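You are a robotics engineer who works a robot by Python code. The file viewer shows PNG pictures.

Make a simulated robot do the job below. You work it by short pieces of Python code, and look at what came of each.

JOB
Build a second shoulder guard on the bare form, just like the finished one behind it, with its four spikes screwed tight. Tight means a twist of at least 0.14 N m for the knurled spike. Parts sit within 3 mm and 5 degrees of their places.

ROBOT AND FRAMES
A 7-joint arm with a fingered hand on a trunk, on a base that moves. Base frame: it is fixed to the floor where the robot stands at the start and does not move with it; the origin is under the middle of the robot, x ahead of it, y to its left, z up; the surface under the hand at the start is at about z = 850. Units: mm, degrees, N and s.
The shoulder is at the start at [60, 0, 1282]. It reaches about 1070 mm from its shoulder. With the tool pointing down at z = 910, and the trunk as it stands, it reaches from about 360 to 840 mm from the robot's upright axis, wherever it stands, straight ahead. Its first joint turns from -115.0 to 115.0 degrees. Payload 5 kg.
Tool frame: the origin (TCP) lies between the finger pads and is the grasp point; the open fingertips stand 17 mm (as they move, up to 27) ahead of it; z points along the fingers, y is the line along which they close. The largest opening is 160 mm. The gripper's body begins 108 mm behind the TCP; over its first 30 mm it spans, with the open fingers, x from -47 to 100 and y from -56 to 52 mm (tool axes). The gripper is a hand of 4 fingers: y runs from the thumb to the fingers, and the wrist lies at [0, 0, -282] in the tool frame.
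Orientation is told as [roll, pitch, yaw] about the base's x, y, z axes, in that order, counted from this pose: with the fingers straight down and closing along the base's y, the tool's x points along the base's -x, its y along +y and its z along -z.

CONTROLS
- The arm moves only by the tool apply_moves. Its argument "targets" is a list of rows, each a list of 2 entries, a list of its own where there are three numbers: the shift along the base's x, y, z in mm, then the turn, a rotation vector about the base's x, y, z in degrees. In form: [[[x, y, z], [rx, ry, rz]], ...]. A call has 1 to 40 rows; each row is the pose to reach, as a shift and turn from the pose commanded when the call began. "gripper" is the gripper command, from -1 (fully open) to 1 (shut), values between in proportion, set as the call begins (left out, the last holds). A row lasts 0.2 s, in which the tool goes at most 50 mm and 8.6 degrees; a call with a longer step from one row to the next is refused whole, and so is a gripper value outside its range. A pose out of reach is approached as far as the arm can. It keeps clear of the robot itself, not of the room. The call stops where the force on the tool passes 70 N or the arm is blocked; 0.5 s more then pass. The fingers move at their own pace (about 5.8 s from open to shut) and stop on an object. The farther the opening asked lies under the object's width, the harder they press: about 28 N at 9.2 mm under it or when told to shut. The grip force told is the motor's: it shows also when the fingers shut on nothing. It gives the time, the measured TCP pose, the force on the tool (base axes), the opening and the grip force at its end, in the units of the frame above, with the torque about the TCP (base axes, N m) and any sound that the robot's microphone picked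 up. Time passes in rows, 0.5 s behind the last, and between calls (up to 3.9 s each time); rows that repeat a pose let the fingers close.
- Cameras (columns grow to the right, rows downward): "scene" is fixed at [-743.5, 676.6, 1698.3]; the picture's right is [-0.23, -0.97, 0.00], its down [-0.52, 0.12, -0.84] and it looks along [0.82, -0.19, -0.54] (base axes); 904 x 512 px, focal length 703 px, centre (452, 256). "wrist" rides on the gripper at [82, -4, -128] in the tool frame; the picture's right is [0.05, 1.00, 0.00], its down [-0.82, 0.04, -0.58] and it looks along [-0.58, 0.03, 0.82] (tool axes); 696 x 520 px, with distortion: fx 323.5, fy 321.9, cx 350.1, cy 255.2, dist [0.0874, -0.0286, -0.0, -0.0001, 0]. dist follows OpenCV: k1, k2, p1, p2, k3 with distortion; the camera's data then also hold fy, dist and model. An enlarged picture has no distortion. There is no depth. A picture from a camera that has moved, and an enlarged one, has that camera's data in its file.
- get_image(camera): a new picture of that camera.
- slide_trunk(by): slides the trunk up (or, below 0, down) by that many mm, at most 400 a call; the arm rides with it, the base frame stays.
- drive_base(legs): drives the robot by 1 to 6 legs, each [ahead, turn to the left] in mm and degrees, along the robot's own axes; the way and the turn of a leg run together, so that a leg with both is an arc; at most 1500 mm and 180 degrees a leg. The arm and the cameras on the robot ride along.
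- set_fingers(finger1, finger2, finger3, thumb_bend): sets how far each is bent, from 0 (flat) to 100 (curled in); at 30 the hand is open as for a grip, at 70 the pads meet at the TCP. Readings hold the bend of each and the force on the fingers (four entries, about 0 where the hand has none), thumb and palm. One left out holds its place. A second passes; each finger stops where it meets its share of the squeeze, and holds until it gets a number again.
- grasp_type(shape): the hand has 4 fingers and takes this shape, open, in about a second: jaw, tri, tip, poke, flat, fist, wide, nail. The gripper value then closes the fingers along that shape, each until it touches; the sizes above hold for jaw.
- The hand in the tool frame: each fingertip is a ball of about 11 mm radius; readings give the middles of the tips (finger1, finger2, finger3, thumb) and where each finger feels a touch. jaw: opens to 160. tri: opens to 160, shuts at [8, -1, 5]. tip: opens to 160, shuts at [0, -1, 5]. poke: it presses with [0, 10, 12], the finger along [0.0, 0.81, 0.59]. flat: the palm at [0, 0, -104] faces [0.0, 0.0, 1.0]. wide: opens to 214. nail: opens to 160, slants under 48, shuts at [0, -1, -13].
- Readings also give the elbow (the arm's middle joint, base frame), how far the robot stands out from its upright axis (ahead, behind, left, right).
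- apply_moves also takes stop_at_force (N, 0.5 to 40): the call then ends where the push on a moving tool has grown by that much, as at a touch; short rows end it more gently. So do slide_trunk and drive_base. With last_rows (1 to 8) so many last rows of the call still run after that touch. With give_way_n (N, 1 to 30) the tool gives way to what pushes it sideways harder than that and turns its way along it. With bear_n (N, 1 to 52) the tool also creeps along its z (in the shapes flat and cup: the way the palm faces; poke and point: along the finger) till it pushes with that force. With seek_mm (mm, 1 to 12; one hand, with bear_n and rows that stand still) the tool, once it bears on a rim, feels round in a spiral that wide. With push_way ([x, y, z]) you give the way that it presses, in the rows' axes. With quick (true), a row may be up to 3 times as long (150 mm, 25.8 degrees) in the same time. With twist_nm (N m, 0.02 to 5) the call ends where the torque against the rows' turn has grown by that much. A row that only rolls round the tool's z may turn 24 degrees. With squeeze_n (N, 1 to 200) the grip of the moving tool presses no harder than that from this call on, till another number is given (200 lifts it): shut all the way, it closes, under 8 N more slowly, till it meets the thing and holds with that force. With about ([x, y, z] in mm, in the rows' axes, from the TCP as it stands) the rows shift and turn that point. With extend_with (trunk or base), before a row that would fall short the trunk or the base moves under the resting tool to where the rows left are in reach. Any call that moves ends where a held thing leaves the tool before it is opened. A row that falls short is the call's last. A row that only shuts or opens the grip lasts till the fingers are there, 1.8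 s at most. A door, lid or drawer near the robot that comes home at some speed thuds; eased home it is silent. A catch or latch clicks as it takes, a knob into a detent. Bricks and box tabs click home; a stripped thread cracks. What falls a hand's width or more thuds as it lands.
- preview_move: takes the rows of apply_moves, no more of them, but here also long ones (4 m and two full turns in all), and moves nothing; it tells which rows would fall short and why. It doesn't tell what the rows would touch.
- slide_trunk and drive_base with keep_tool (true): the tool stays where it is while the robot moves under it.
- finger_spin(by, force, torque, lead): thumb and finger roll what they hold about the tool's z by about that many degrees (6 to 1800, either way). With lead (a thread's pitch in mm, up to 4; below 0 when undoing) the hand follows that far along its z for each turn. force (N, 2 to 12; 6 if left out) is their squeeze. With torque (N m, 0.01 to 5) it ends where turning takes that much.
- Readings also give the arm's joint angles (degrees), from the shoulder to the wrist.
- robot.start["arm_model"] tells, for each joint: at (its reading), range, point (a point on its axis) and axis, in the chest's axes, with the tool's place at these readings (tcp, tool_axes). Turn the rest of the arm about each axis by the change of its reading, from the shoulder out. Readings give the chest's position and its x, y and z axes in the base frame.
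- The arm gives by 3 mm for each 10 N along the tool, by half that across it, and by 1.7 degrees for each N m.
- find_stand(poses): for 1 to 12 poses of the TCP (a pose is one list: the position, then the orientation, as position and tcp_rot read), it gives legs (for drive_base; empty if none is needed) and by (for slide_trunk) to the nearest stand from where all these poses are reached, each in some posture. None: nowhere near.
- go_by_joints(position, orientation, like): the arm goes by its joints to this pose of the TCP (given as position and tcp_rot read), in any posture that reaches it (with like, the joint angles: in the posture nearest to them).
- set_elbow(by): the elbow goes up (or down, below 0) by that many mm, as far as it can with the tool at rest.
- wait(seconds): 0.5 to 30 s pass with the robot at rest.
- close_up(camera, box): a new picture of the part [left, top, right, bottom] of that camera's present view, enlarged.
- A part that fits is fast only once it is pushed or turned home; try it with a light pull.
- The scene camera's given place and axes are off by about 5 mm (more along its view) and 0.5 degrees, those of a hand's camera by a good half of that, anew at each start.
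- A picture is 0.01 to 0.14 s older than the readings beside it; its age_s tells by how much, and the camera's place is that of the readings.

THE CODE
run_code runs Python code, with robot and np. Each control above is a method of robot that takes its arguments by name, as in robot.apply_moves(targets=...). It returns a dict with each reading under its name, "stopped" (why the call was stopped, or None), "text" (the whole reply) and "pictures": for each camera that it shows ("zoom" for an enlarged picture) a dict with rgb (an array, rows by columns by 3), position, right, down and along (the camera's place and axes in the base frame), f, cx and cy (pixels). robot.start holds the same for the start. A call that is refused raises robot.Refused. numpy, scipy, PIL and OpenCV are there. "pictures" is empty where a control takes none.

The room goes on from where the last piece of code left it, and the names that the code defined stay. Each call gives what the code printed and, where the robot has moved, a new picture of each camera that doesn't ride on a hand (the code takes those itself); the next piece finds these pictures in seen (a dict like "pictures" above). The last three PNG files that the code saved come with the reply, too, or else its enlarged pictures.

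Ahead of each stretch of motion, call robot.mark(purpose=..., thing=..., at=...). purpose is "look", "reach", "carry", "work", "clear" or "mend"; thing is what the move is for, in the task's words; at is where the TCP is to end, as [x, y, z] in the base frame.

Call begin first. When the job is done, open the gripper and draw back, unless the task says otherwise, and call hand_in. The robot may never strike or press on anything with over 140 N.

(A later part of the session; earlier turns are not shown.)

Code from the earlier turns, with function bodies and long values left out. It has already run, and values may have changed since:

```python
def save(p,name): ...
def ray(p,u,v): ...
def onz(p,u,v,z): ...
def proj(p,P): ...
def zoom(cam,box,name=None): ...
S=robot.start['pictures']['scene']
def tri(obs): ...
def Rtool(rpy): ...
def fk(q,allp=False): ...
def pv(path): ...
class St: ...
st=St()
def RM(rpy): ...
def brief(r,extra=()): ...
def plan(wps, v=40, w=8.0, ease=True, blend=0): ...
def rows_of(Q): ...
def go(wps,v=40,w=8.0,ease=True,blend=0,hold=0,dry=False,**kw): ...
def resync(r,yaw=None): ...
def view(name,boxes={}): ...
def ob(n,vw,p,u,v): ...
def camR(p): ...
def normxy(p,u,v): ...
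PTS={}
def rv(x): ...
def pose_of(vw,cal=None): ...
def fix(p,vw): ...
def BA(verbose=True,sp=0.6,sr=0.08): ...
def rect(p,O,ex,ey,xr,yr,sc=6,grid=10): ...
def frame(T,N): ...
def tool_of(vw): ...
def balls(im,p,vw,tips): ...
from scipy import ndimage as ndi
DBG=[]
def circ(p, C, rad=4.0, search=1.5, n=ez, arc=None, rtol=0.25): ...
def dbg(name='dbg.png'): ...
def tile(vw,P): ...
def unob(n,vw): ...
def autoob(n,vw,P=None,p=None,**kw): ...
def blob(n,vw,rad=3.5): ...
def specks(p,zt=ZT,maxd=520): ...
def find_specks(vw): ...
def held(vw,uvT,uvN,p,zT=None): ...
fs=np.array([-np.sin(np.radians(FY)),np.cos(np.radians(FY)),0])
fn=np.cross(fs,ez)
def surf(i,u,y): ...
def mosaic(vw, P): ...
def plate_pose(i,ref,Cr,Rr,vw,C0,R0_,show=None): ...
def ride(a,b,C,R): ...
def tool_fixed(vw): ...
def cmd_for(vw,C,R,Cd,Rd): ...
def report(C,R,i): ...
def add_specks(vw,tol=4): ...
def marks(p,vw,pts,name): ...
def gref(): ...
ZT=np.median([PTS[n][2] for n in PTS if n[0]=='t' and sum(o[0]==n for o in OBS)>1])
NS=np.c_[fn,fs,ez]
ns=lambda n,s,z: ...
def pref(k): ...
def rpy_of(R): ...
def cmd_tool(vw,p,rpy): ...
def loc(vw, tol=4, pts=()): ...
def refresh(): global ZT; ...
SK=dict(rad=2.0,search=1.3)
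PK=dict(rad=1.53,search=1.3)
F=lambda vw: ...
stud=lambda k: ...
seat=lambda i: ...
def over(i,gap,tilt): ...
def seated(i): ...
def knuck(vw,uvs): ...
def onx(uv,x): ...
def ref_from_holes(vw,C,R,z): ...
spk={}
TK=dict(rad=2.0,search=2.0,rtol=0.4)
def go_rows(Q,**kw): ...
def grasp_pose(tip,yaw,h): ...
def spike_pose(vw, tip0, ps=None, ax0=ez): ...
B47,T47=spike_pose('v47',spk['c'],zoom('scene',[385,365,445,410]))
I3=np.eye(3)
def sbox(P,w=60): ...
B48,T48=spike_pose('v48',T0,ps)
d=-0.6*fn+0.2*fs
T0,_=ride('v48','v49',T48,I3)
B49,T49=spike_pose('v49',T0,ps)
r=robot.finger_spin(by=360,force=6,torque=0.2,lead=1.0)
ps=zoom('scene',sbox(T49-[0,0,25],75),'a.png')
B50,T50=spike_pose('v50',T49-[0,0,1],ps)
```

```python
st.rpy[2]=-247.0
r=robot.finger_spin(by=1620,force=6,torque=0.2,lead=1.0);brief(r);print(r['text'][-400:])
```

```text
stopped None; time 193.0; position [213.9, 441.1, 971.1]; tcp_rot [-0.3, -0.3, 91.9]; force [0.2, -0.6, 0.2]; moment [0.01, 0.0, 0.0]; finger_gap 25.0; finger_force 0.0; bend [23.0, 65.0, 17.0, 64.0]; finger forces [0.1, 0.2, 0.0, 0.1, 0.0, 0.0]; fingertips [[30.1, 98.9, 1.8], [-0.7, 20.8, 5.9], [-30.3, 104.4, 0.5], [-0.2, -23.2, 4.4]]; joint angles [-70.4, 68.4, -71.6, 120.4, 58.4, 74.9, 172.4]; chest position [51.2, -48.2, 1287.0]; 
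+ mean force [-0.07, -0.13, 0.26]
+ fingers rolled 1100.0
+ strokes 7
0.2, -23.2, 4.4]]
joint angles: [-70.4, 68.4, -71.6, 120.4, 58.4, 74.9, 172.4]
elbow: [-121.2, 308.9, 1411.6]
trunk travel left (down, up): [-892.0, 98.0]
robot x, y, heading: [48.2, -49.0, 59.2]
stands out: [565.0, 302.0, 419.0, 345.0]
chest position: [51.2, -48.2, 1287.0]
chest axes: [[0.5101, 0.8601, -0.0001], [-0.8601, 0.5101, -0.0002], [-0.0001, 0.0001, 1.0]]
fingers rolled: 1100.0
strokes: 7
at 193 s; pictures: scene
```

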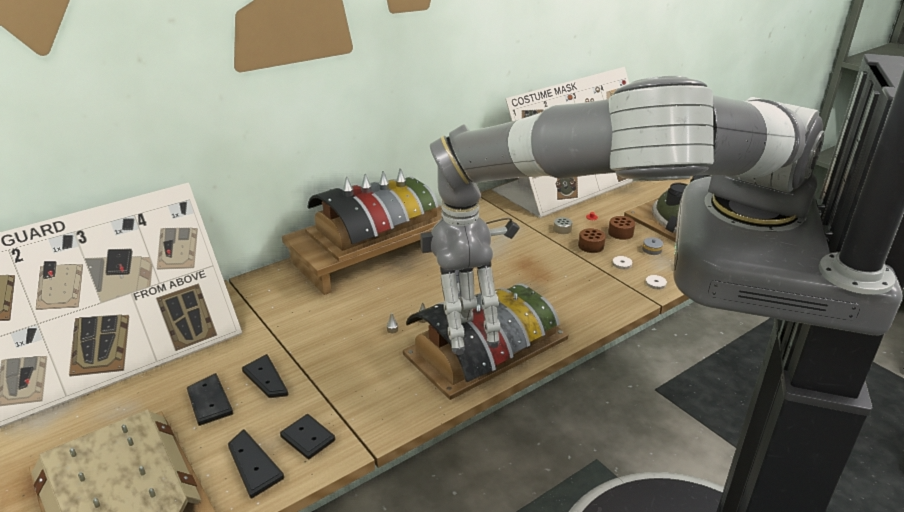

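```python
print(r['text'][:300]);resync(r,-268)
view('v51');loc('v51',pts=[(PTS['s3'],SK),(PTS['pinH'],PK)]);DBG.clear()
def tip_height(k,z0,name='a.png'):
    P=stud(k);P[2]=z0;ps=zoom('scene',sbox(P-[0,0,22],75),name);q=fix(ps,'S')
    uv,_=circ(q,P,rad=2.0,search=2.0,rtol=0.3);o,d=ray(q,*uv);L=((P-o)[:2]@d[:2])/(d[:2]@d[:2]);X=o+L*d
    print('scene: tip z %.2f, base over plate %.2f, side miss %.2f'%(X[2],X[2]-39.8-(seat(k)+6.0),np.linalg.norm((X-P)[:2])));return X[2]
def tip_height_w(vw,k,z0):
    P=stud(k);P[2]=z0;q=tile(vw,P)
    uv,_=circ(q,P,rad=2.0,search=2.0,rtol=0.3);o,d=ray(q,*uv);L=((P-o)[:2]@d[:2])/(d[:2]@d[:2]);X=o+L*d
    print('wrist: tip z %.2f, base over plate %.2f, side miss %.2f'%(X[2],X[2]-39.8-(seat(k)+6.0),np.linalg.norm((X-P)[:2])));return X[2]
tip_height(4,990.7);tip_height_w('v51',4,990.7);dbg()
zoom('wrist',[270,170,430,290],'b.png');
```

```text
time: 193.0
position: [213.9, 441.1, 971.1]
tcp_rot: [-0.3, -0.3, 91.9]
force: [0.2, -0.6, 0.2]
mean force: [-0.07, -0.13, 0.26]
moment: [0.01, 0.0, 0.0]
finger_gap: 25.0
finger_force: 0.0
shape: tip
bend: [23.0, 65.0, 17.0, 64.0]
finger forces: [0.1, 0.2, 0.0, 0.1, 0.0, 0.0]
fingertips: [[30.1, 98.
v51 n 16 med 0.17 corr [ 0.01  0.17  0.58  0.03  0.03 -0.1 ] tool n,s,z [370.51 321.95 970.4 ] [-0.33 -0.38 91.77]
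scene: tip z 990.69, base over plate 0.45, side miss 0.43
wrist: tip z 990.73, base over plate 0.48, side miss 0.01
at 193 s; pictures: a.png, dbg.png, b.png
```

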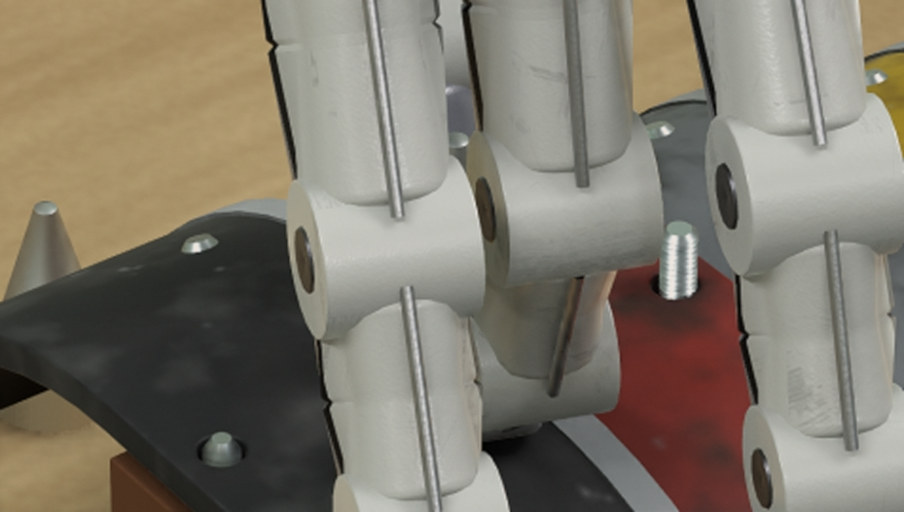

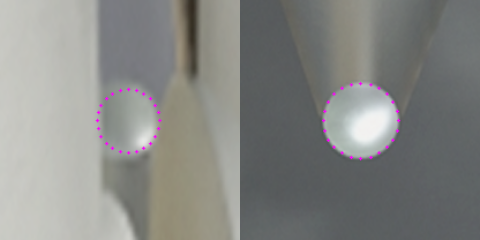

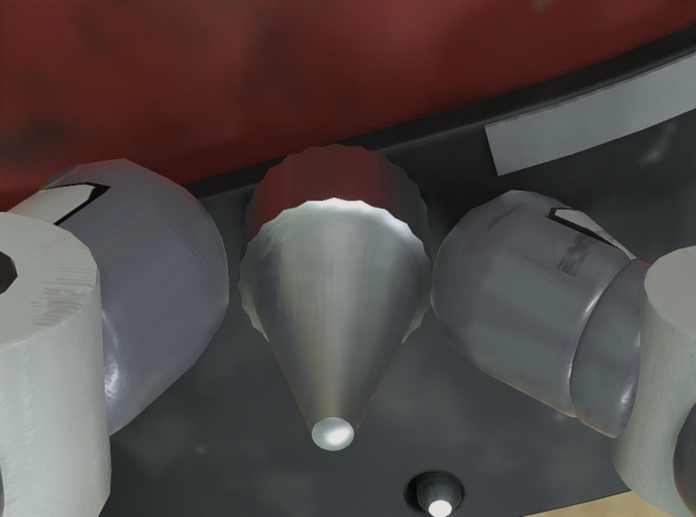

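```python
def turn(deg,step=22,dz=0,shift=(0,0,0),pre=0,quiet=False,**kw):
    n=int(np.ceil(abs(deg)/step));sh=np.array(shift,float)+[0,0,dz]
    rows=[[[float(x) for x in sh],[0,0,0.]]]*pre+[[[float(x) for x in (sh if pre else sh*(i+1)/n)],[0,0,float(deg*(i+1)/n)]] for i in range(n)]
    r=robot.apply_moves(targets=rows,**kw)
    if r['stopped'] is None:
        y=st.rpy[2]+deg;st.p=st.p+sh;st.rpy=np.r_[st.rpy[:2],y]
    else: resync(r,st.rpy[2]+deg/2)
    st.last=r
    if quiet and r['stopped'] is None: print('t',r['time'],r['position'],r['tcp_rot'][2],'F',r['force'],'Mz',r['moment'][2],'gap',r['finger_gap'],r['finger forces'])
    else: brief(r)
    return r
r=turn(240,step=22,dz=0.6,pre=1,gripper=0.65)
view('v52');loc('v52',pts=[(PTS['s3'],SK),(PTS['pinH'],PK)]);DBG.clear()
tip_height(4,990.7);tip_height_w('v52',4,990.7);dbg()
zoom('wrist',[270,170,430,290],'b.png');
```

```text
stopped None; time 195.9; position [213.6, 441.4, 971.5]; tcp_rot [0.1, -0.1, -27.6]; force [0.7, -0.8, -0.2]; moment [0.04, -0.05, 0.0]; finger_gap 27.5; finger_force 0.1; bend [2.0, 63.0, 4.0, 63.0]; finger forces [0.0, 0.7, 0.0, 0.0, 0.0, 0.1]; fingertips [[29.8, 124.1, -14.3], [-0.6, 24.1, 5.5], [-30.0, 120.8, -11.3], [-0.2, -26.9, 4.4]]; joint angles [-34.5, 36.0, -23.5, 120.1, 19.8, 33.9, -21.8]; chest position [51.1, -48.1, 1286.9]; 
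+ touch [None, [5.6, 22.9, 19.3], None, None]
+ joints allow a turn about the tool's z of [260.0, -210.0]
v52 n 21 med 0.17 corr [ 1.2  -0.24 -0.47  0.12  0.02  0.04] tool n,s,z [371.1  320.5  970.83] [  0.04  -0.14 -27.72]
scene: tip z 990.64, base over plate 0.40, side miss 0.02
wrist: tip z 990.80, base over plate 0.56, side miss 0.01
at 196 s; pictures: scene, a.png, dbg.png, b.png
```

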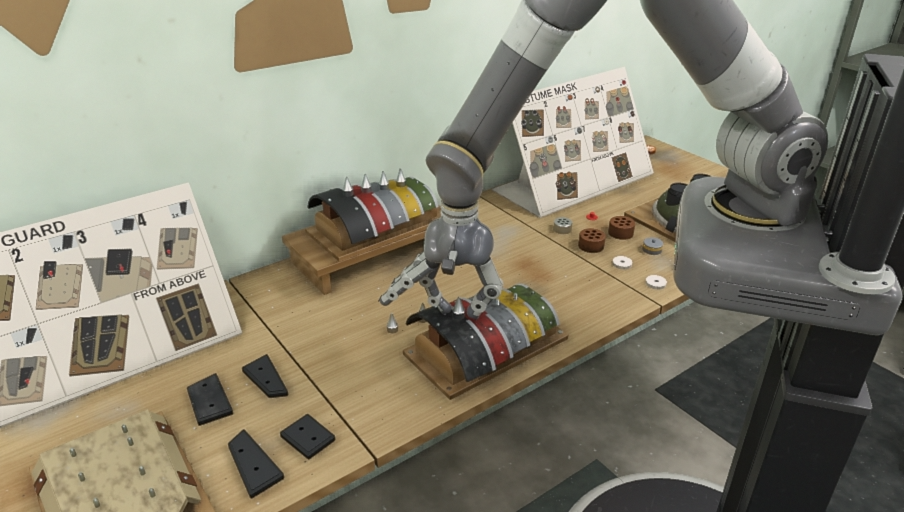

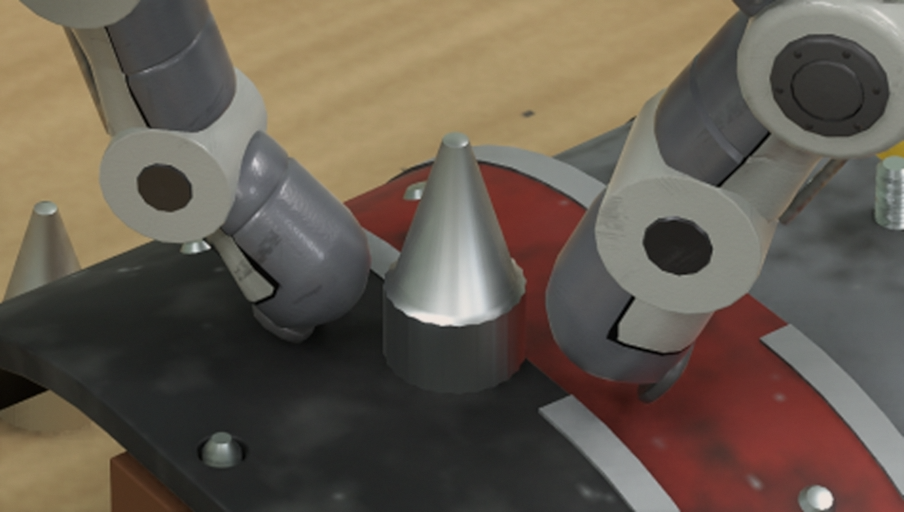

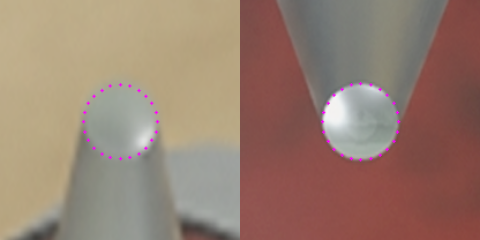

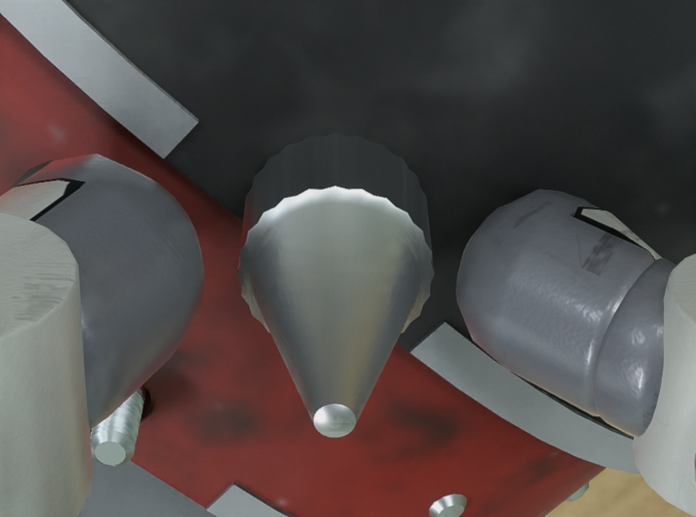

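```python
r=go([(st.p-0.8*fn+1.2*fs+[0,0,0.7],st.rpy)],v=5,ease=False,hold=3,gripper=1,squeeze_n=16)
m0=r['moment'][2]
r=turn(-200,step=8,twist_nm=0.17)
view('v53');zoom('wrist',[270,170,430,290],'b.png');
```

```text
cmd [212.69 441.89 972.4 ] [ -0.3  -0.3 -28.1]
stopped None; time 197.2; position [212.4, 441.6, 971.2]; tcp_rot [-0.2, 0.0, -28.3]; force [-0.1, -0.7, 0.0]; moment [0.0, 0.04, 0.0]; finger_gap 16.2; finger_force 16.0; bend [13.0, 66.0, 13.0, 66.0]; finger forces [0.0, 13.7, 0.1, 0.0, 14.6, 0.1]; fingertips [[29.7, 112.2, -4.2], [-0.2, 18.0, 5.5], [-30.0, 112.6, -5.2], [0.0, -18.7, 4.0]]; joint angles [-34.7, 36.1, -23.6, 120.0, 20.0, 34.2, -21.4]; chest position [51.3, -48.2, 1287.0]; 
+ mean force [-0.27, -0.93, 0.03]
+ touch [None, [1.7, 10.7, 6.8], None, [-0.1, -10.0, 5.6]]
+ joints allow a turn about the tool's z of [260.0, -210.0]
stopped stopped in row 8: the torque grew by the amount asked; the commanded pose is now the measured one; time 199.5; position [213.5, 442.4, 971.9]; tcp_rot [-0.3, -0.3, -84.9]; force [0.3, -1.0, 0.2]; moment [0.02, 0.0, 0.17]; finger_gap 15.4; finger_force 15.8; bend [27.0, 66.0, 28.0, 66.0]; finger forces [0.0, 14.7, 0.0, 0.0, 14.0, 0.1]; fingertips [[29.9, 95.9, 3.6], [0.9, 19.3, 6.2], [-30.4, 93.9, 4.4], [0.0, -18.7, 4.0]]; joint angles [-46.8, 41.0, -38.3, 119.5, 34.4, 41.1, 20.2]; chest position [51.2, -48.2, 1287.5]; 
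+ touch [None, [-0.5, 10.5, 6.4], None, [0.1, -10.2, 5.6]]
+ joints allow a turn about the tool's z of [200.0, -270.0]
+ stopped in row 8 the torque grew by the amount asked; the commanded pose is now the measured one
at 199 s; pictures: scene, v53.png, b.png
```

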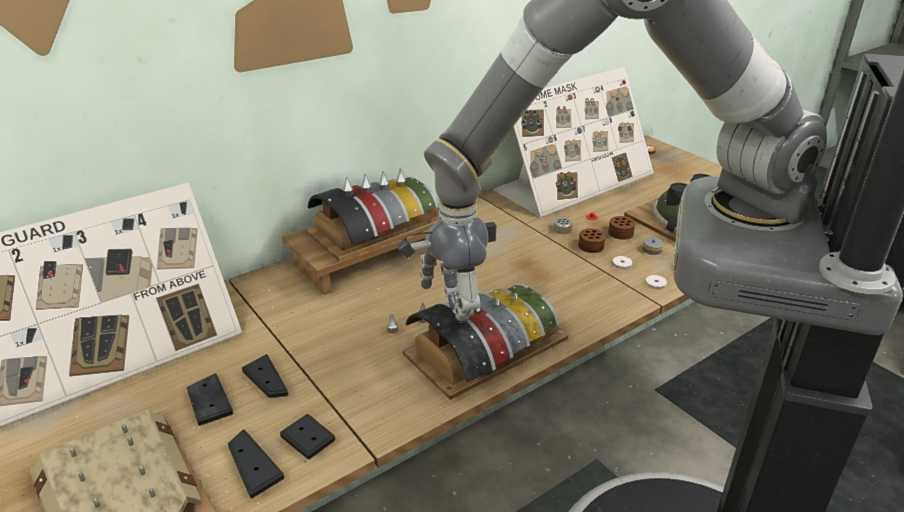

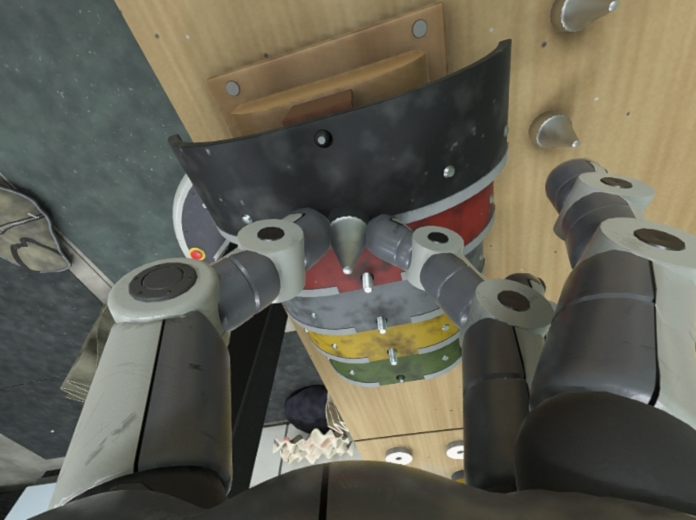

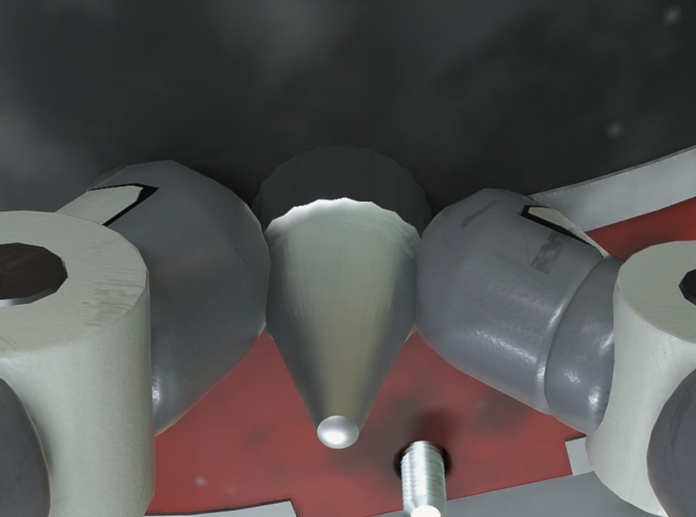

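```python
r=turn(-8,step=2,twist_nm=0.07)
view('v54');zoom('wrist',[270,170,430,290],'b.png')
for vw in ('v53','v54'): loc(vw,pts=[(PTS['s3'],SK),(PTS['s2'],SK),(PTS['pinH'],PK)]);tip_height_w(vw,4,990.6)
DBG.clear()
def flute(vw,k,ztip):
    P=stud(k);P[2]=ztip-27.8;p=tile(vw,P);d=p['position']-P;a0=np.degrees(np.arctan2(d[1],d[0]));th=np.radians(a0+np.arange(-55,55,.5));rr=np.arange(9.6,12.2,.02)
    X=P+rr[:,None,None]*np.stack([np.cos(th),np.sin(th),0*th],-1);uv=proj(p,X.reshape(-1,3))
    g=ndi.map_coordinates(p['rgb'].mean(-1),[uv[:,1],uv[:,0]],order=1).reshape(len(rr),-1);e=rr[ndi.gaussian_filter(g,(4,1),order=(1,0)).argmin(0)];e=e-np.polyval(np.polyfit(th,e,4),th)
    sc={n:(e*np.exp(-1j*n*th)).mean() for n in range(12,33)};n=max(sc,key=lambda n:abs(sc[n]))
    print(vw,'flutes',n,'amp',round(abs(sc[24]),3),'phase (mod 15)',round(np.degrees(-np.angle(sc[24]))/24,1))
for vw in ('v51','v52','v53','v54'): flute(vw,4,990.6)
```

```text
stopped stopped in row 4: the torque grew by the amount asked; the commanded pose is now the measured one; time 200.6; position [213.7, 442.0, 972.3]; tcp_rot [-0.4, -0.3, -89.1]; force [-0.6, 0.5, 1.3]; moment [0.04, 0.01, 0.23]; finger_gap 15.4; finger_force 16.2; bend [27.0, 66.0, 28.0, 66.0]; finger forces [0.1, 15.6, 0.0, 0.1, 14.7, 0.0]; fingertips [[29.9, 95.9, 3.6], [0.9, 19.3, 6.2], [-30.4, 93.9, 4.4], [0.0, -18.7, 4.0]]; joint angles [-47.4, 41.3, -39.2, 119.6, 35.2, 41.7, 23.2]; chest position [51.3, -48.1, 1287.5]; 
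+ touch [None, [-0.7, 11.1, 5.1], None, [1.6, -9.3, 7.1]]
+ joints allow a turn about the tool's z of [200.0, -270.0]
+ stopped in row 4 the torque grew by the amount asked; the commanded pose is now the measured one
v53 n 11 med 0.19 corr [ 0.73 -0.   -0.32  0.06  0.05 -0.12] tool n,s,z [369.7  322.04 971.25] [ -0.35  -0.41 -84.96]
wrist: tip z 990.82, base over plate 0.57, side miss 0.07
v54 n 10 med 0.2 corr [ 0.41  0.25  0.03  0.04  0.07 -0.1 ] tool n,s,z [369.66 321.58 971.6 ] [ -0.48  -0.42 -89.1 ]
wrist: tip z 990.78, base over plate 0.53, side miss 0.04
v51 flutes 23 amp 0.052 phase (mod 15) 5.1
v52 flutes 23 amp 0.051 phase (mod 15) 5.2
v53 flutes 23 amp 0.048 phase (mod 15) 4.6
v54 flutes 23 amp 0.052 phase (mod 15) 3.5
at 201 s; pictures: scene, v54.png, b.png
```

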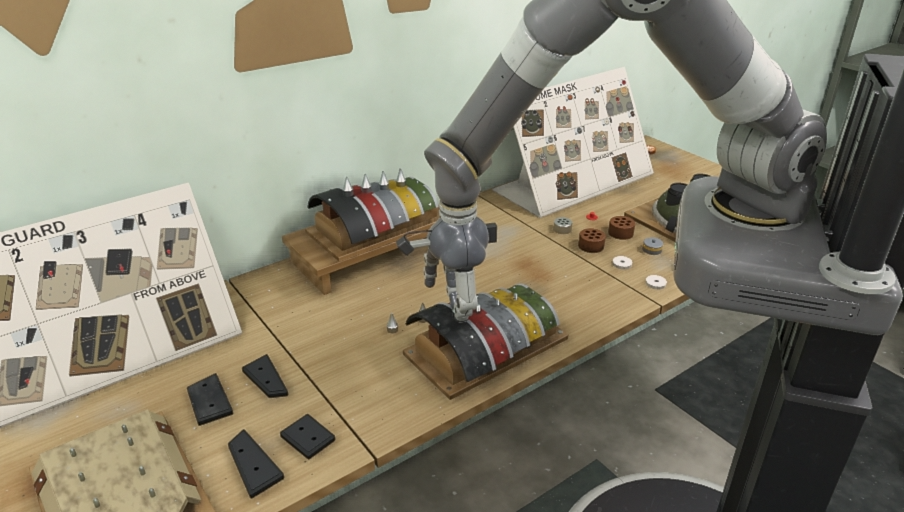

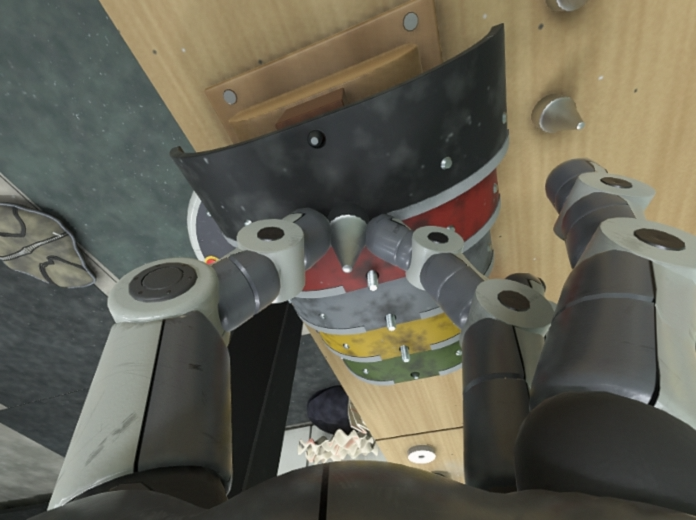

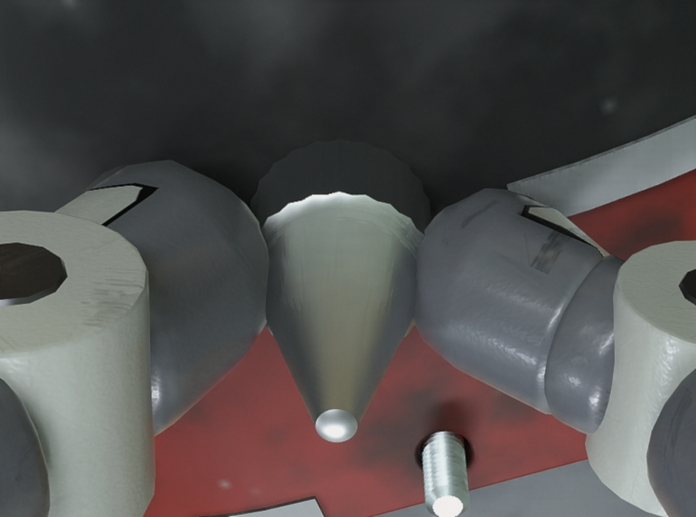

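```python
robot.mark(purpose='clear',thing='first spike',at=[214,442,1020])
Q=[np.r_[st.p,st.rpy]]+list(plan([(st.p+[0,0,48],st.rpy)],v=25))
r=go_rows(Q,gripper=0.45,squeeze_n=9)
a=spk['a'];robot.mark(purpose='reach',thing='second spike',at=[float(a[0]),float(a[1]),868])
wp=[([a[0],a[1],1005],[0,0,-110]),([a[0],a[1],915],[0,0,-110])]
Q=go(wp,v=30,blend=30,dry=True)
assert 'every row' in robot.preview_move(targets=rows_of(Q))['text']
r=go(wp,v=30,blend=30)
```

```text
cmd [ 213.7  442.  1020.3] [ -0.4  -0.3 -89.1]
stopped None; time 203.1; position [214.2, 442.7, 1021.1]; tcp_rot [-0.5, -0.4, -89.4]; force [-1.0, 0.6, 0.4]; moment [-0.03, 0.0, 0.01]; finger_gap 42.7; finger_force 0.0; bend [1.0, 59.0, 2.0, 59.0]; finger forces [0.0, 0.0, 0.0, 0.0, 0.0, 0.1]; fingertips [[29.1, 125.2, -15.4], [0.8, 32.1, 6.8], [-30.6, 124.9, -15.2], [-0.1, -34.8, 3.9]]; joint angles [-51.4, 36.1, -44.4, 119.6, 27.4, 47.3, 26.9]; chest position [51.3, -47.9, 1287.5]; 
+ joints allow a turn about the tool's z of [200.0, -270.0]
10 every row is in reach
fingertips at the last pose, as now bent (base frame): [[458.0, 528.0, 930.0], [361.0, 532.0, 908.0], [436.0, 472.0, 930.0], [298.0, 555.0, 911.0]]
cmd [331.33 544.19 915.  ] [   0.    0. -110.]
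stopped None; time 205.5; position [328.0, 544.1, 914.1]; tcp_rot [-0.2, 0.1, -110.3]; force [-0.1, 0.4, 0.2]; moment [-0.02, 0.0, 0.0]; finger_gap 42.3; finger_force 0.1; bend [1.0, 59.0, 2.0, 59.0]; finger forces [0.1, 0.0, 0.0, 0.1, 0.0, 0.0]; fingertips [[29.1, 125.2, -15.4], [0.8, 32.1, 6.8], [-30.6, 124.9, -15.2], [-0.1, -34.8, 3.9]]; joint angles [-34.3, 61.5, -40.3, 91.4, 36.5, 55.0, 37.1]; chest position [51.2, -48.1, 1287.4]; 
+ joints allow a turn about the tool's z of [160.0, -270.0]
at 206 s; pictures: scene
```

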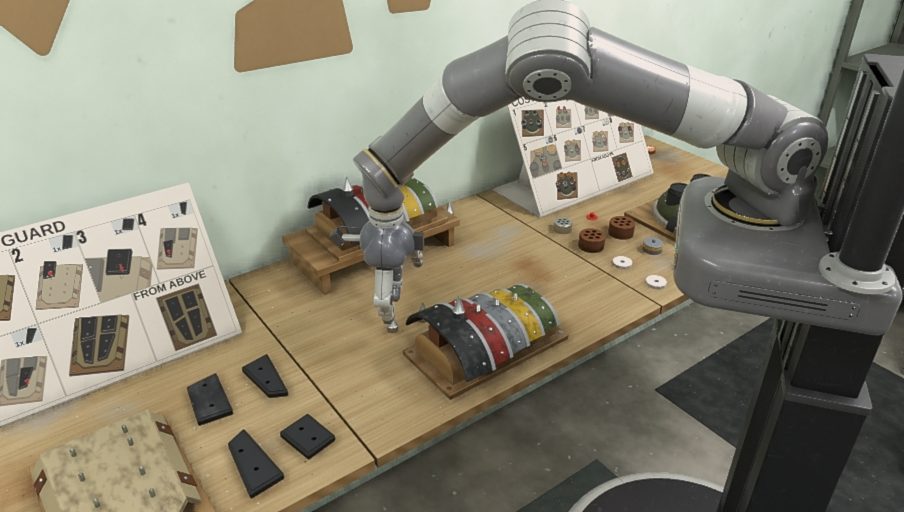

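```python
view('v55');loc('v55',pts=[(spk['a'],TK)]);DBG.clear()
t,R=tool_fixed('v55');print(R.T@(spk['a']-t))
tip_height(4,990.6);DBG.clear()
```

```text
v55 n 14 med 0.12 corr [-0.34  0.15  0.5  -0.09 -0.04  0.06] tool n,s,z [516.24 370.15 914.19] [  -0.13   -0.14 -110.35]
[ 1.85  0.82 25.93]
scene: tip z 990.74, base over plate 0.49, side miss 0.25
at 206 s; pictures: v55.png, a.png
```

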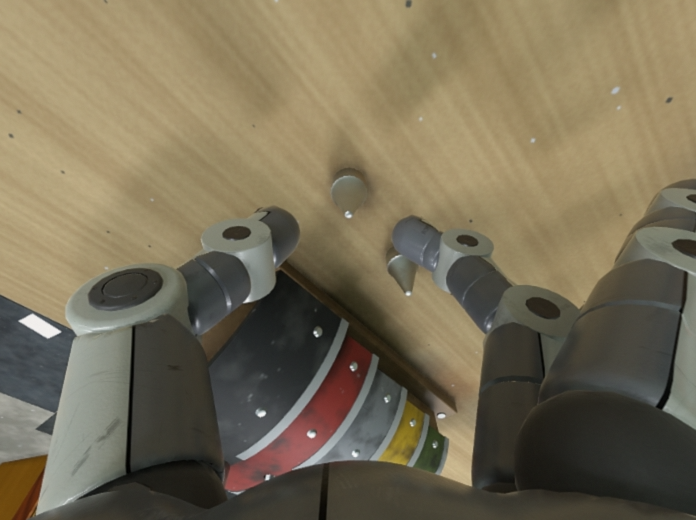

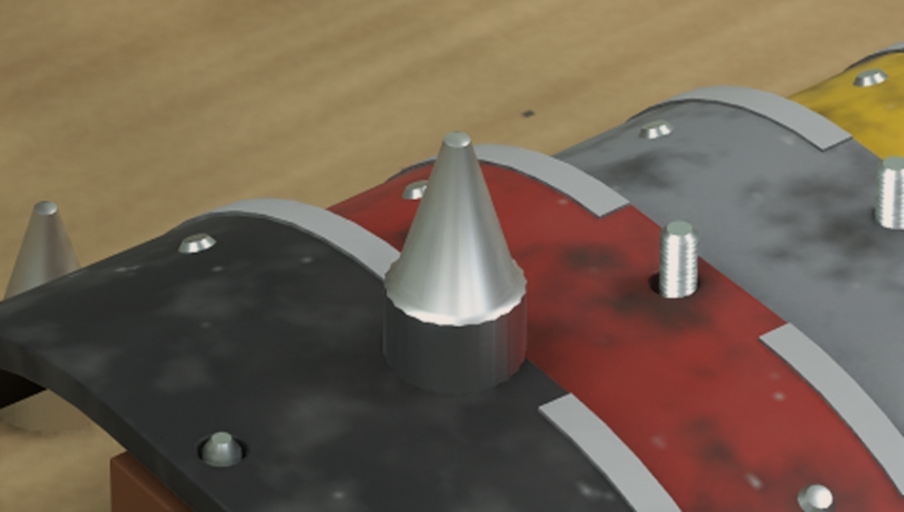

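```python
def pick_spike(n,vw,vw2,yaw):
    tg=cmd_tool(vw,*grasp_pose(spk[n],yaw,21.5))
    r=go([(tg[0]+[0,0,25],tg[1]),tg],v=12,blend=8,hold=1)
    view(vw2);loc(vw2,pts=[(spk[n],TK)]);DBG.clear()
    t,R=tool_fixed(vw2);L=R.T@(spk[n]-t);print('tip in tool',L,'height',t[2]-ZT)
    assert abs(L[0])<4 and abs(L[1])<4
    d=R[:,0]*L[0]+R[:,1]*(L[1]+0.8);d[2]=ZT+20.2-t[2]
    return go([(st.p+d,st.rpy)],v=8,ease=False,hold=6,gripper=1,squeeze_n=9)
r=pick_spike('a','v55','v56',-110)
```

```text
cmd [333.42 545.33 870.52] [   0.13    0.14 -109.65]
stopped None; time 207.1; position [332.1, 544.5, 871.3]; tcp_rot [-0.2, 0.1, -110.3]; force [0.8, -0.2, -0.5]; moment [-0.01, -0.01, -0.03]; finger_gap 42.3; finger_force 0.0; bend [1.0, 59.0, 2.0, 59.0]; finger forces [0.1, 0.0, 0.0, 0.0, 0.0, 0.0]; fingertips [[29.1, 125.2, -15.4], [0.8, 32.1, 6.8], [-30.6, 124.9, -15.2], [-0.1, -34.8, 3.9]]; joint angles [-32.2, 66.0, -37.7, 89.1, 39.7, 51.7, 36.9]; chest position [51.3, -47.9, 1287.4]; 
+ joints allow a turn about the tool's z of [160.0, -270.0]
v56 n 10 med 0.26 corr [-0.46 -0.32 -0.75  0.03 -0.05  0.07] tool n,s,z [519.37 369.6  869.7 ] [  -0.11   -0.04 -110.34]
tip in tool [  0.02  -1.93 -18.55] height 21.490804295082512
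cmd [332.37 545.74 869.23] [   0.13    0.14 -109.65]
stopped None; time 208.9; position [332.4, 545.5, 868.9]; tcp_rot [-0.2, 0.2, -110.3]; force [-0.7, 0.1, 0.0]; moment [0.04, -0.02, 0.0]; finger_gap 17.7; finger_force 9.1; bend [13.0, 66.0, 15.0, 65.0]; finger forces [0.0, 8.0, 0.1, 0.0, 7.9, 0.0]; fingertips [[30.0, 111.1, -4.5], [-0.4, 18.2, 6.1], [-30.0, 108.8, -3.5], [0.0, -21.8, 4.3]]; joint angles [-32.1, 66.1, -37.7, 88.9, 39.7, 51.7, 36.9]; chest position [51.3, -48.1, 1287.3]; 
+ mean force [-0.08, -0.08, 0.09]
+ touch [None, [-2.8, 10.0, 5.8], None, [-3.3, -11.9, 5.8]]
+ joints allow a turn about the tool's z of [160.0, -270.0]
at 209 s; pictures: scene, v56.png
```

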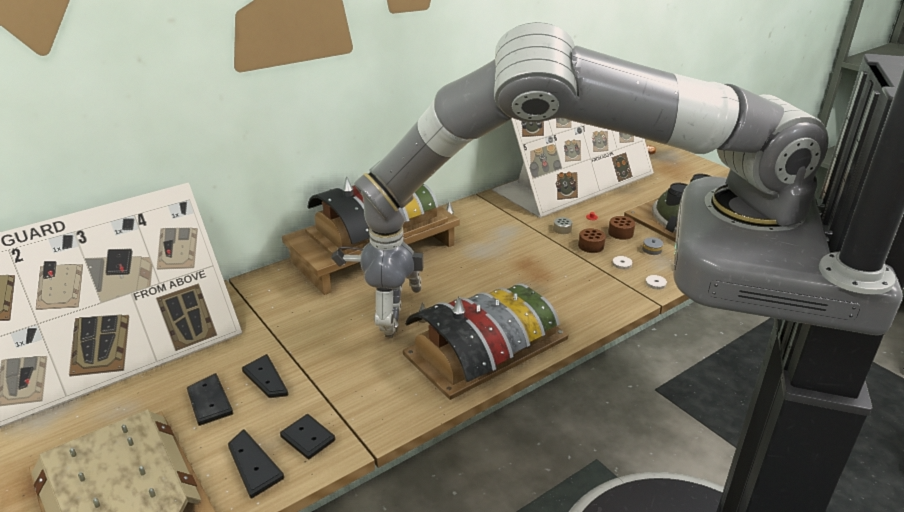

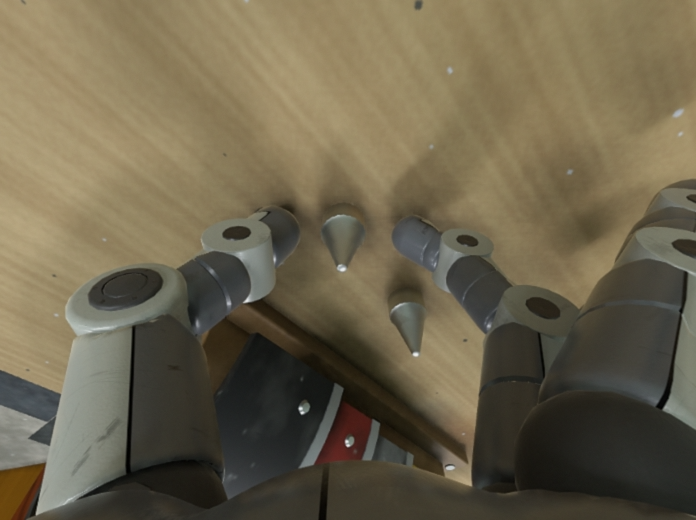

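```python
def carry_spike(n,vw,k,yaw,thing,via=(),v=28,w=7.5):
    view(vw);loc(vw)
    B,T=spike_pose(vw,spk[n]+[0,0,0.3]);dbg()
    Rz=RM([0,0,yaw-st.rpy[2]]).as_matrix()
    tg=cmd_for(vw,B,I3,stud(k)+[0,0,6],Rz);tg[1][2]+=360*round((yaw-tg[1][2])/360);tg[1][:2]=0;print(tg)
    robot.mark(purpose='carry',thing=thing,at=[float(x) for x in tg[0]-[0,0,12]])
    up=st.p.copy();up[2]=1000;top=tg[0].copy();top[2]=1022
    wp=(list(via) if via else [(up,st.rpy)])+[(top,tg[1]),tg]
    Q=go(wp,v=v,w=w,blend=28,dry=True)
    assert 'every row' in robot.preview_move(targets=rows_of(Q))['text']
    go(wp,v=v,w=w,blend=28,hold=1);return B,T
B57,T57=carry_spike('a','v57',3,-24,'second spike')
```

```text
v57 n 9 med 0.14 corr [-0.18  0.3  -0.09  0.03 -0.06 -0.03] tool n,s,z [520.07 370.54 868.84] [  -0.1    -0.03 -110.36]
base [518.64 369.6  848.76] lean n,s deg [-1.07  1.03] rim r 10.93 | in hand base [-1.66 -0.37 20.08] tip [ -1.67  -1.47 -19.7 ]
(array([229.46, 402.76, 981.47]), array([  0.,   0., -24.]))
19 every row is in reach
fingertips at the last pose, as now bent (base frame): [[247.0, 515.0, 985.0], [236.0, 418.0, 975.0], [301.0, 489.0, 985.0], [220.0, 383.0, 977.0]]
cmd [229.46 402.76 981.47] [  0.   0. -24.]
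stopped None; time 213.3; position [228.8, 402.2, 980.1]; tcp_rot [-0.1, -0.1, -24.6]; force [0.3, 0.3, -0.5]; moment [0.01, 0.0, 0.02]; finger_gap 17.7; finger_force 9.2; bend [27.0, 66.0, 27.0, 65.0]; finger forces [0.1, 8.0, 0.1, 0.1, 7.6, 0.0]; fingertips [[29.9, 94.9, 4.9], [-0.4, 18.2, 6.1], [-29.8, 94.7, 5.2], [0.0, -21.8, 4.3]]; joint angles [-31.7, 32.1, -23.6, 125.7, 19.8, 31.5, -28.0]; chest position [51.2, -48.3, 1286.9]; 
+ touch [None, [-2.2, 9.4, 6.7], None, [-2.7, -12.0, 6.0]]
+ joints allow a turn about the tool's z of [270.0, -210.0]
at 213 s; pictures: scene, v57.png, dbg.png
```

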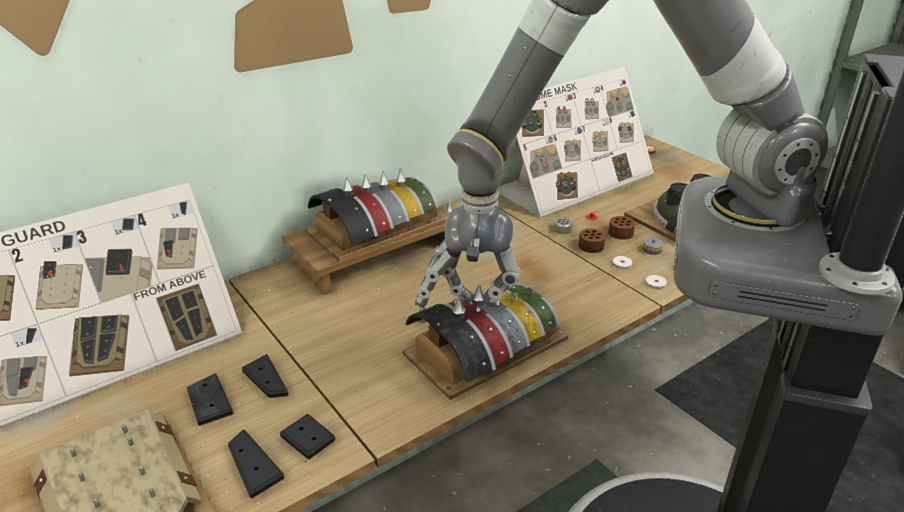

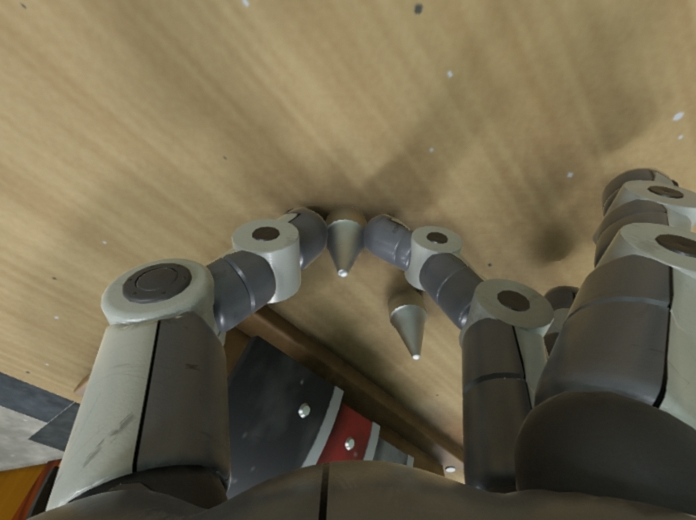

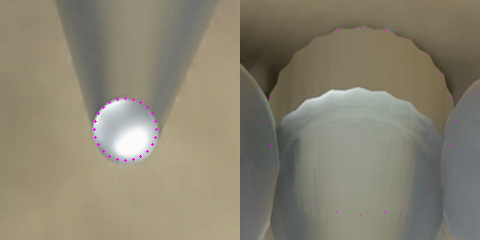

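```python
view('v58');loc('v58',pts=[(PTS[n],SK) for n in ('s2',)]+[(PTS['pinH'],PK)])
T0,_=ride('v57','v58',T57,I3);ps=zoom('scene',sbox(T0-[0,0,25],75),'a.png')
B58,T58=spike_pose('v58',T0,ps);dbg();print('off',(B58-stud(3))@NS)
```

```text
v58 n 18 med 0.13 corr [ 1.22  0.46 -0.82 -0.12  0.08 -0.02] tool n,s,z [369.69 279.69 979.67] [ -0.14  -0.06 -24.56]
tip tri [0.11, 0.11] dz 0.09
base [370.28 278.39 959.69] lean n,s deg [-0.7  -1.39] rim r 10.75 | in hand base [-1.34 -0.39 19.99] tip [ -1.78  -1.49 -19.8 ]
off [0.07 0.6  4.68]
at 213 s; pictures: v58.png, a.png, dbg.png
```

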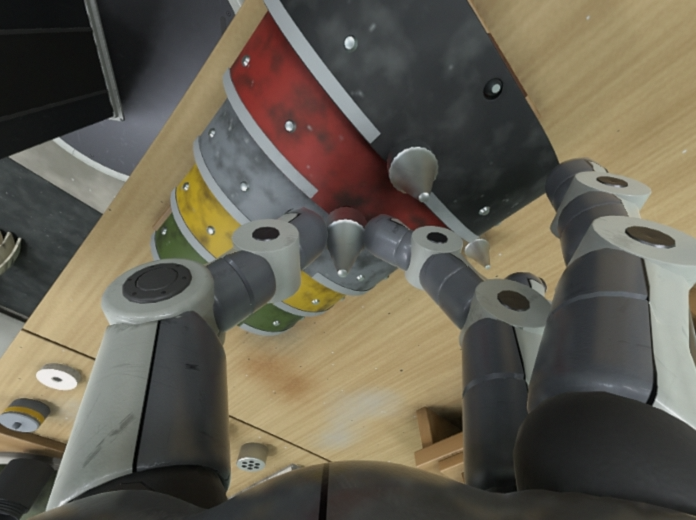

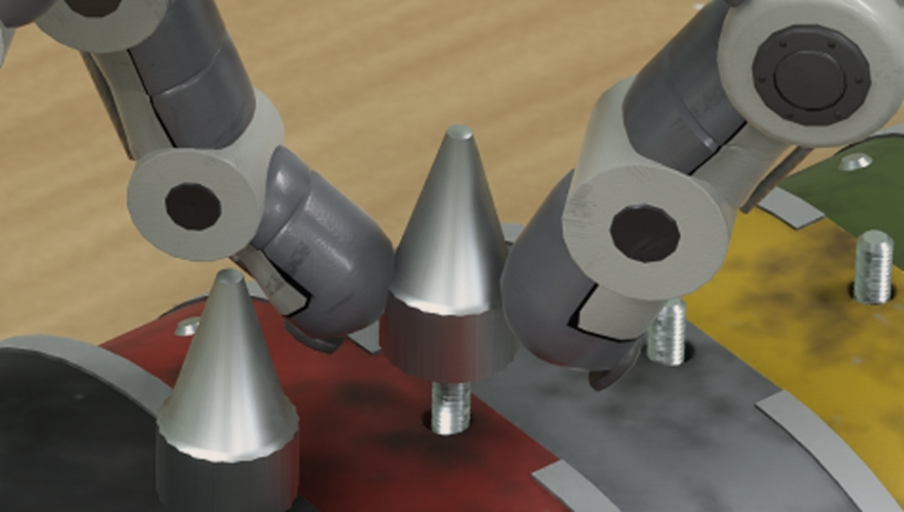

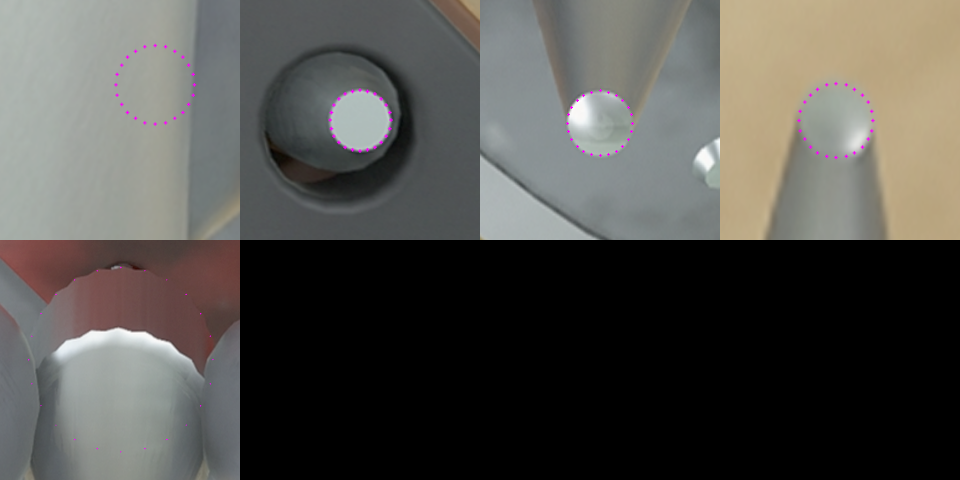

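```python
d=-0.4*fs
r=go([(st.p+d+[0,0,-2.5],st.rpy),(st.p+d+[0,0,-14],st.rpy)],v=1.2,ease=False,stop_at_force=2.5)
TIP={4:np.r_[stud(4)[:2],990.75]}
view('v59');loc('v59',pts=[(PTS['pinH'],PK),(TIP[4],TK)]);DBG.clear()
T0,_=ride('v58','v59',T58,I3);ps=zoom('scene',sbox(T0-[0,0,25],75),'a.png')
B59,T59=spike_pose('v59',T0,ps);dbg();print('off',(B59-stud(3))@NS)
```

```text
cmd [229.1 401.3 969. ] [  0.   -0.1 -24.6]
stopped stopped in row 12: the force on the tool changed by as much as was asked; the commanded pose now lies on the row's line, as far along as the tool got; time 216.2; position [229.1, 401.3, 969.0]; tcp_rot [0.0, -0.1, -24.6]; force [-1.2, 2.2, 0.3]; moment [-0.02, 0.04, -0.02]; finger_gap 17.5; finger_force 8.8; bend [27.0, 66.0, 27.0, 66.0]; finger forces [0.0, 9.2, 0.0, 0.1, 7.5, 0.0]; fingertips [[29.9, 94.9, 4.9], [0.1, 19.1, 6.7], [-29.9, 93.9, 4.6], [0.0, -21.8, 4.3]]; joint angles [-30.4, 33.4, -22.3, 125.8, 21.3, 29.8, -28.7]; chest position [51.1, -47.9, 1286.9]; 
+ touch [None, [-1.9, 11.1, 6.4], None, [-3.2, -10.7, 5.8]]
+ joints allow a turn about the tool's z of [270.0, -210.0]
+ stopped in row 12 the force on the tool changed by as much as was asked; the commanded pose now lies on the row's line, as far along as the tool got
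v59 n 19 med 0.2 corr [ 0.56 -0.01 -0.33 -0.1  -0.   -0.11] tool n,s,z [369.42 278.94 968.55] [ -0.08  -0.06 -24.6 ]
tip tri [0.06, 0.06] dz 0.24
base [370.13 278.05 948.79] lean n,s deg [ 0.12 -0.13] rim r 10.81 | in hand base [-1.11 -0.05 19.77] tip [ -1.28  -0.1  -20.03]
off [-0.08  0.26 -6.22]
at 216 s; pictures: scene, v59.png, a.png, dbg.png
```

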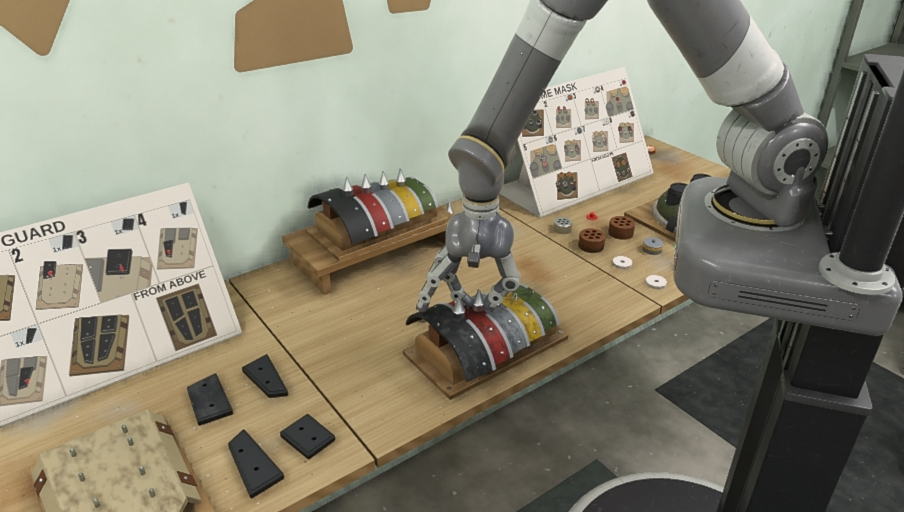

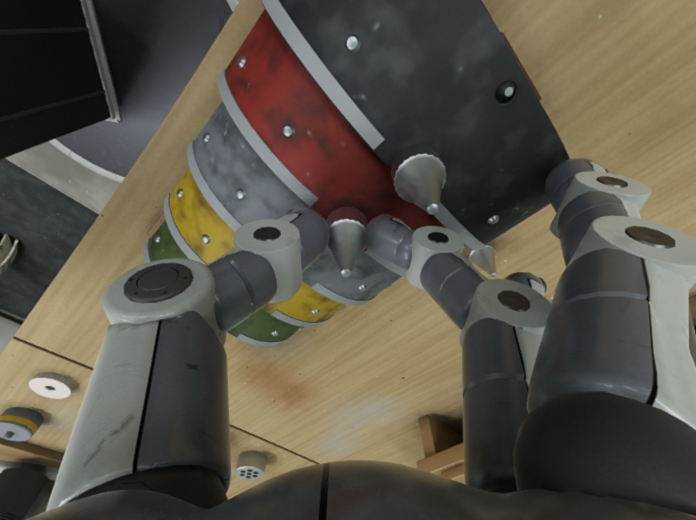

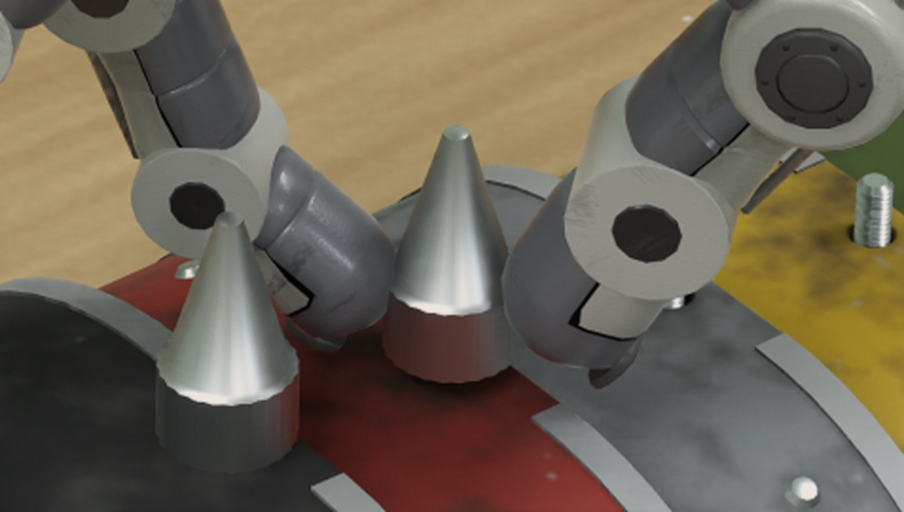

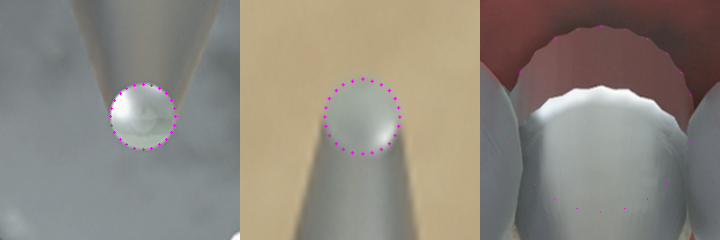

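```python
robot.mark(purpose='work',thing='second spike',at=[230,401,965])
try:
    r=turn(-118-st.rpy[2],step=19,dz=-0.3,shift=0.7*fn-1.0*fs,twist_nm=0.15)
except robot.Refused as e:
    print(e);r=turn(-118-st.rpy[2],step=8.5,dz=-0.3,shift=0.7*fn-1.0*fs,twist_nm=0.15)
view('v60');loc('v60',pts=[(PTS['s2'],SK),(PTS['s1'],SK)]);DBG.clear()
tip_height_w('v60',3,988.3);tip_height(3,988.3);DBG.clear()
t,R=tool_fixed('v60');print('neighbour in tool',R.T@(TIP[4]-t),'axis',R.T@(stud(3)-t))
zoom('wrist',[220,170,420,320],'b.png');
```

```text
stopped None; time 217.6; position [230.3, 402.1, 969.4]; tcp_rot [-0.2, 0.4, -117.8]; force [4.9, 4.4, -0.5]; moment [0.0, 0.0, 0.05]; finger_gap 17.2; finger_force 9.6; bend [27.0, 66.0, 27.0, 66.0]; finger forces [0.0, 9.1, 0.0, 0.0, 7.1, 0.1]; fingertips [[29.9, 94.9, 4.9], [0.1, 19.1, 6.7], [-30.2, 95.2, 5.0], [0.0, -21.8, 4.3]]; joint angles [-49.9, 41.4, -45.3, 125.9, 44.6, 40.9, 40.0]; chest position [52.2, -47.9, 1288.2]; 
+ touch [None, [0.2, 11.3, 5.3], None, [-3.0, -10.9, 5.8]]
+ joints allow a turn about the tool's z of [170.0, -300.0]
v60 n 8 med 0.26 corr [-0.71  1.1  -0.72 -0.17  0.18  0.15] tool n,s,z [371.12 278.22 968.8 ] [  -0.31    0.04 -117.8 ]
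wrist: tip z 988.05, base over plate 4.00, side miss 0.25
scene: tip z 987.48, base over plate 3.43, side miss 0.36
neighbour in tool [ 26.84 -34.44 -21.75] axis [-0.99 -0.17 13.8 ]
at 218 s; pictures: scene, v60.png, a.png, b.png
```

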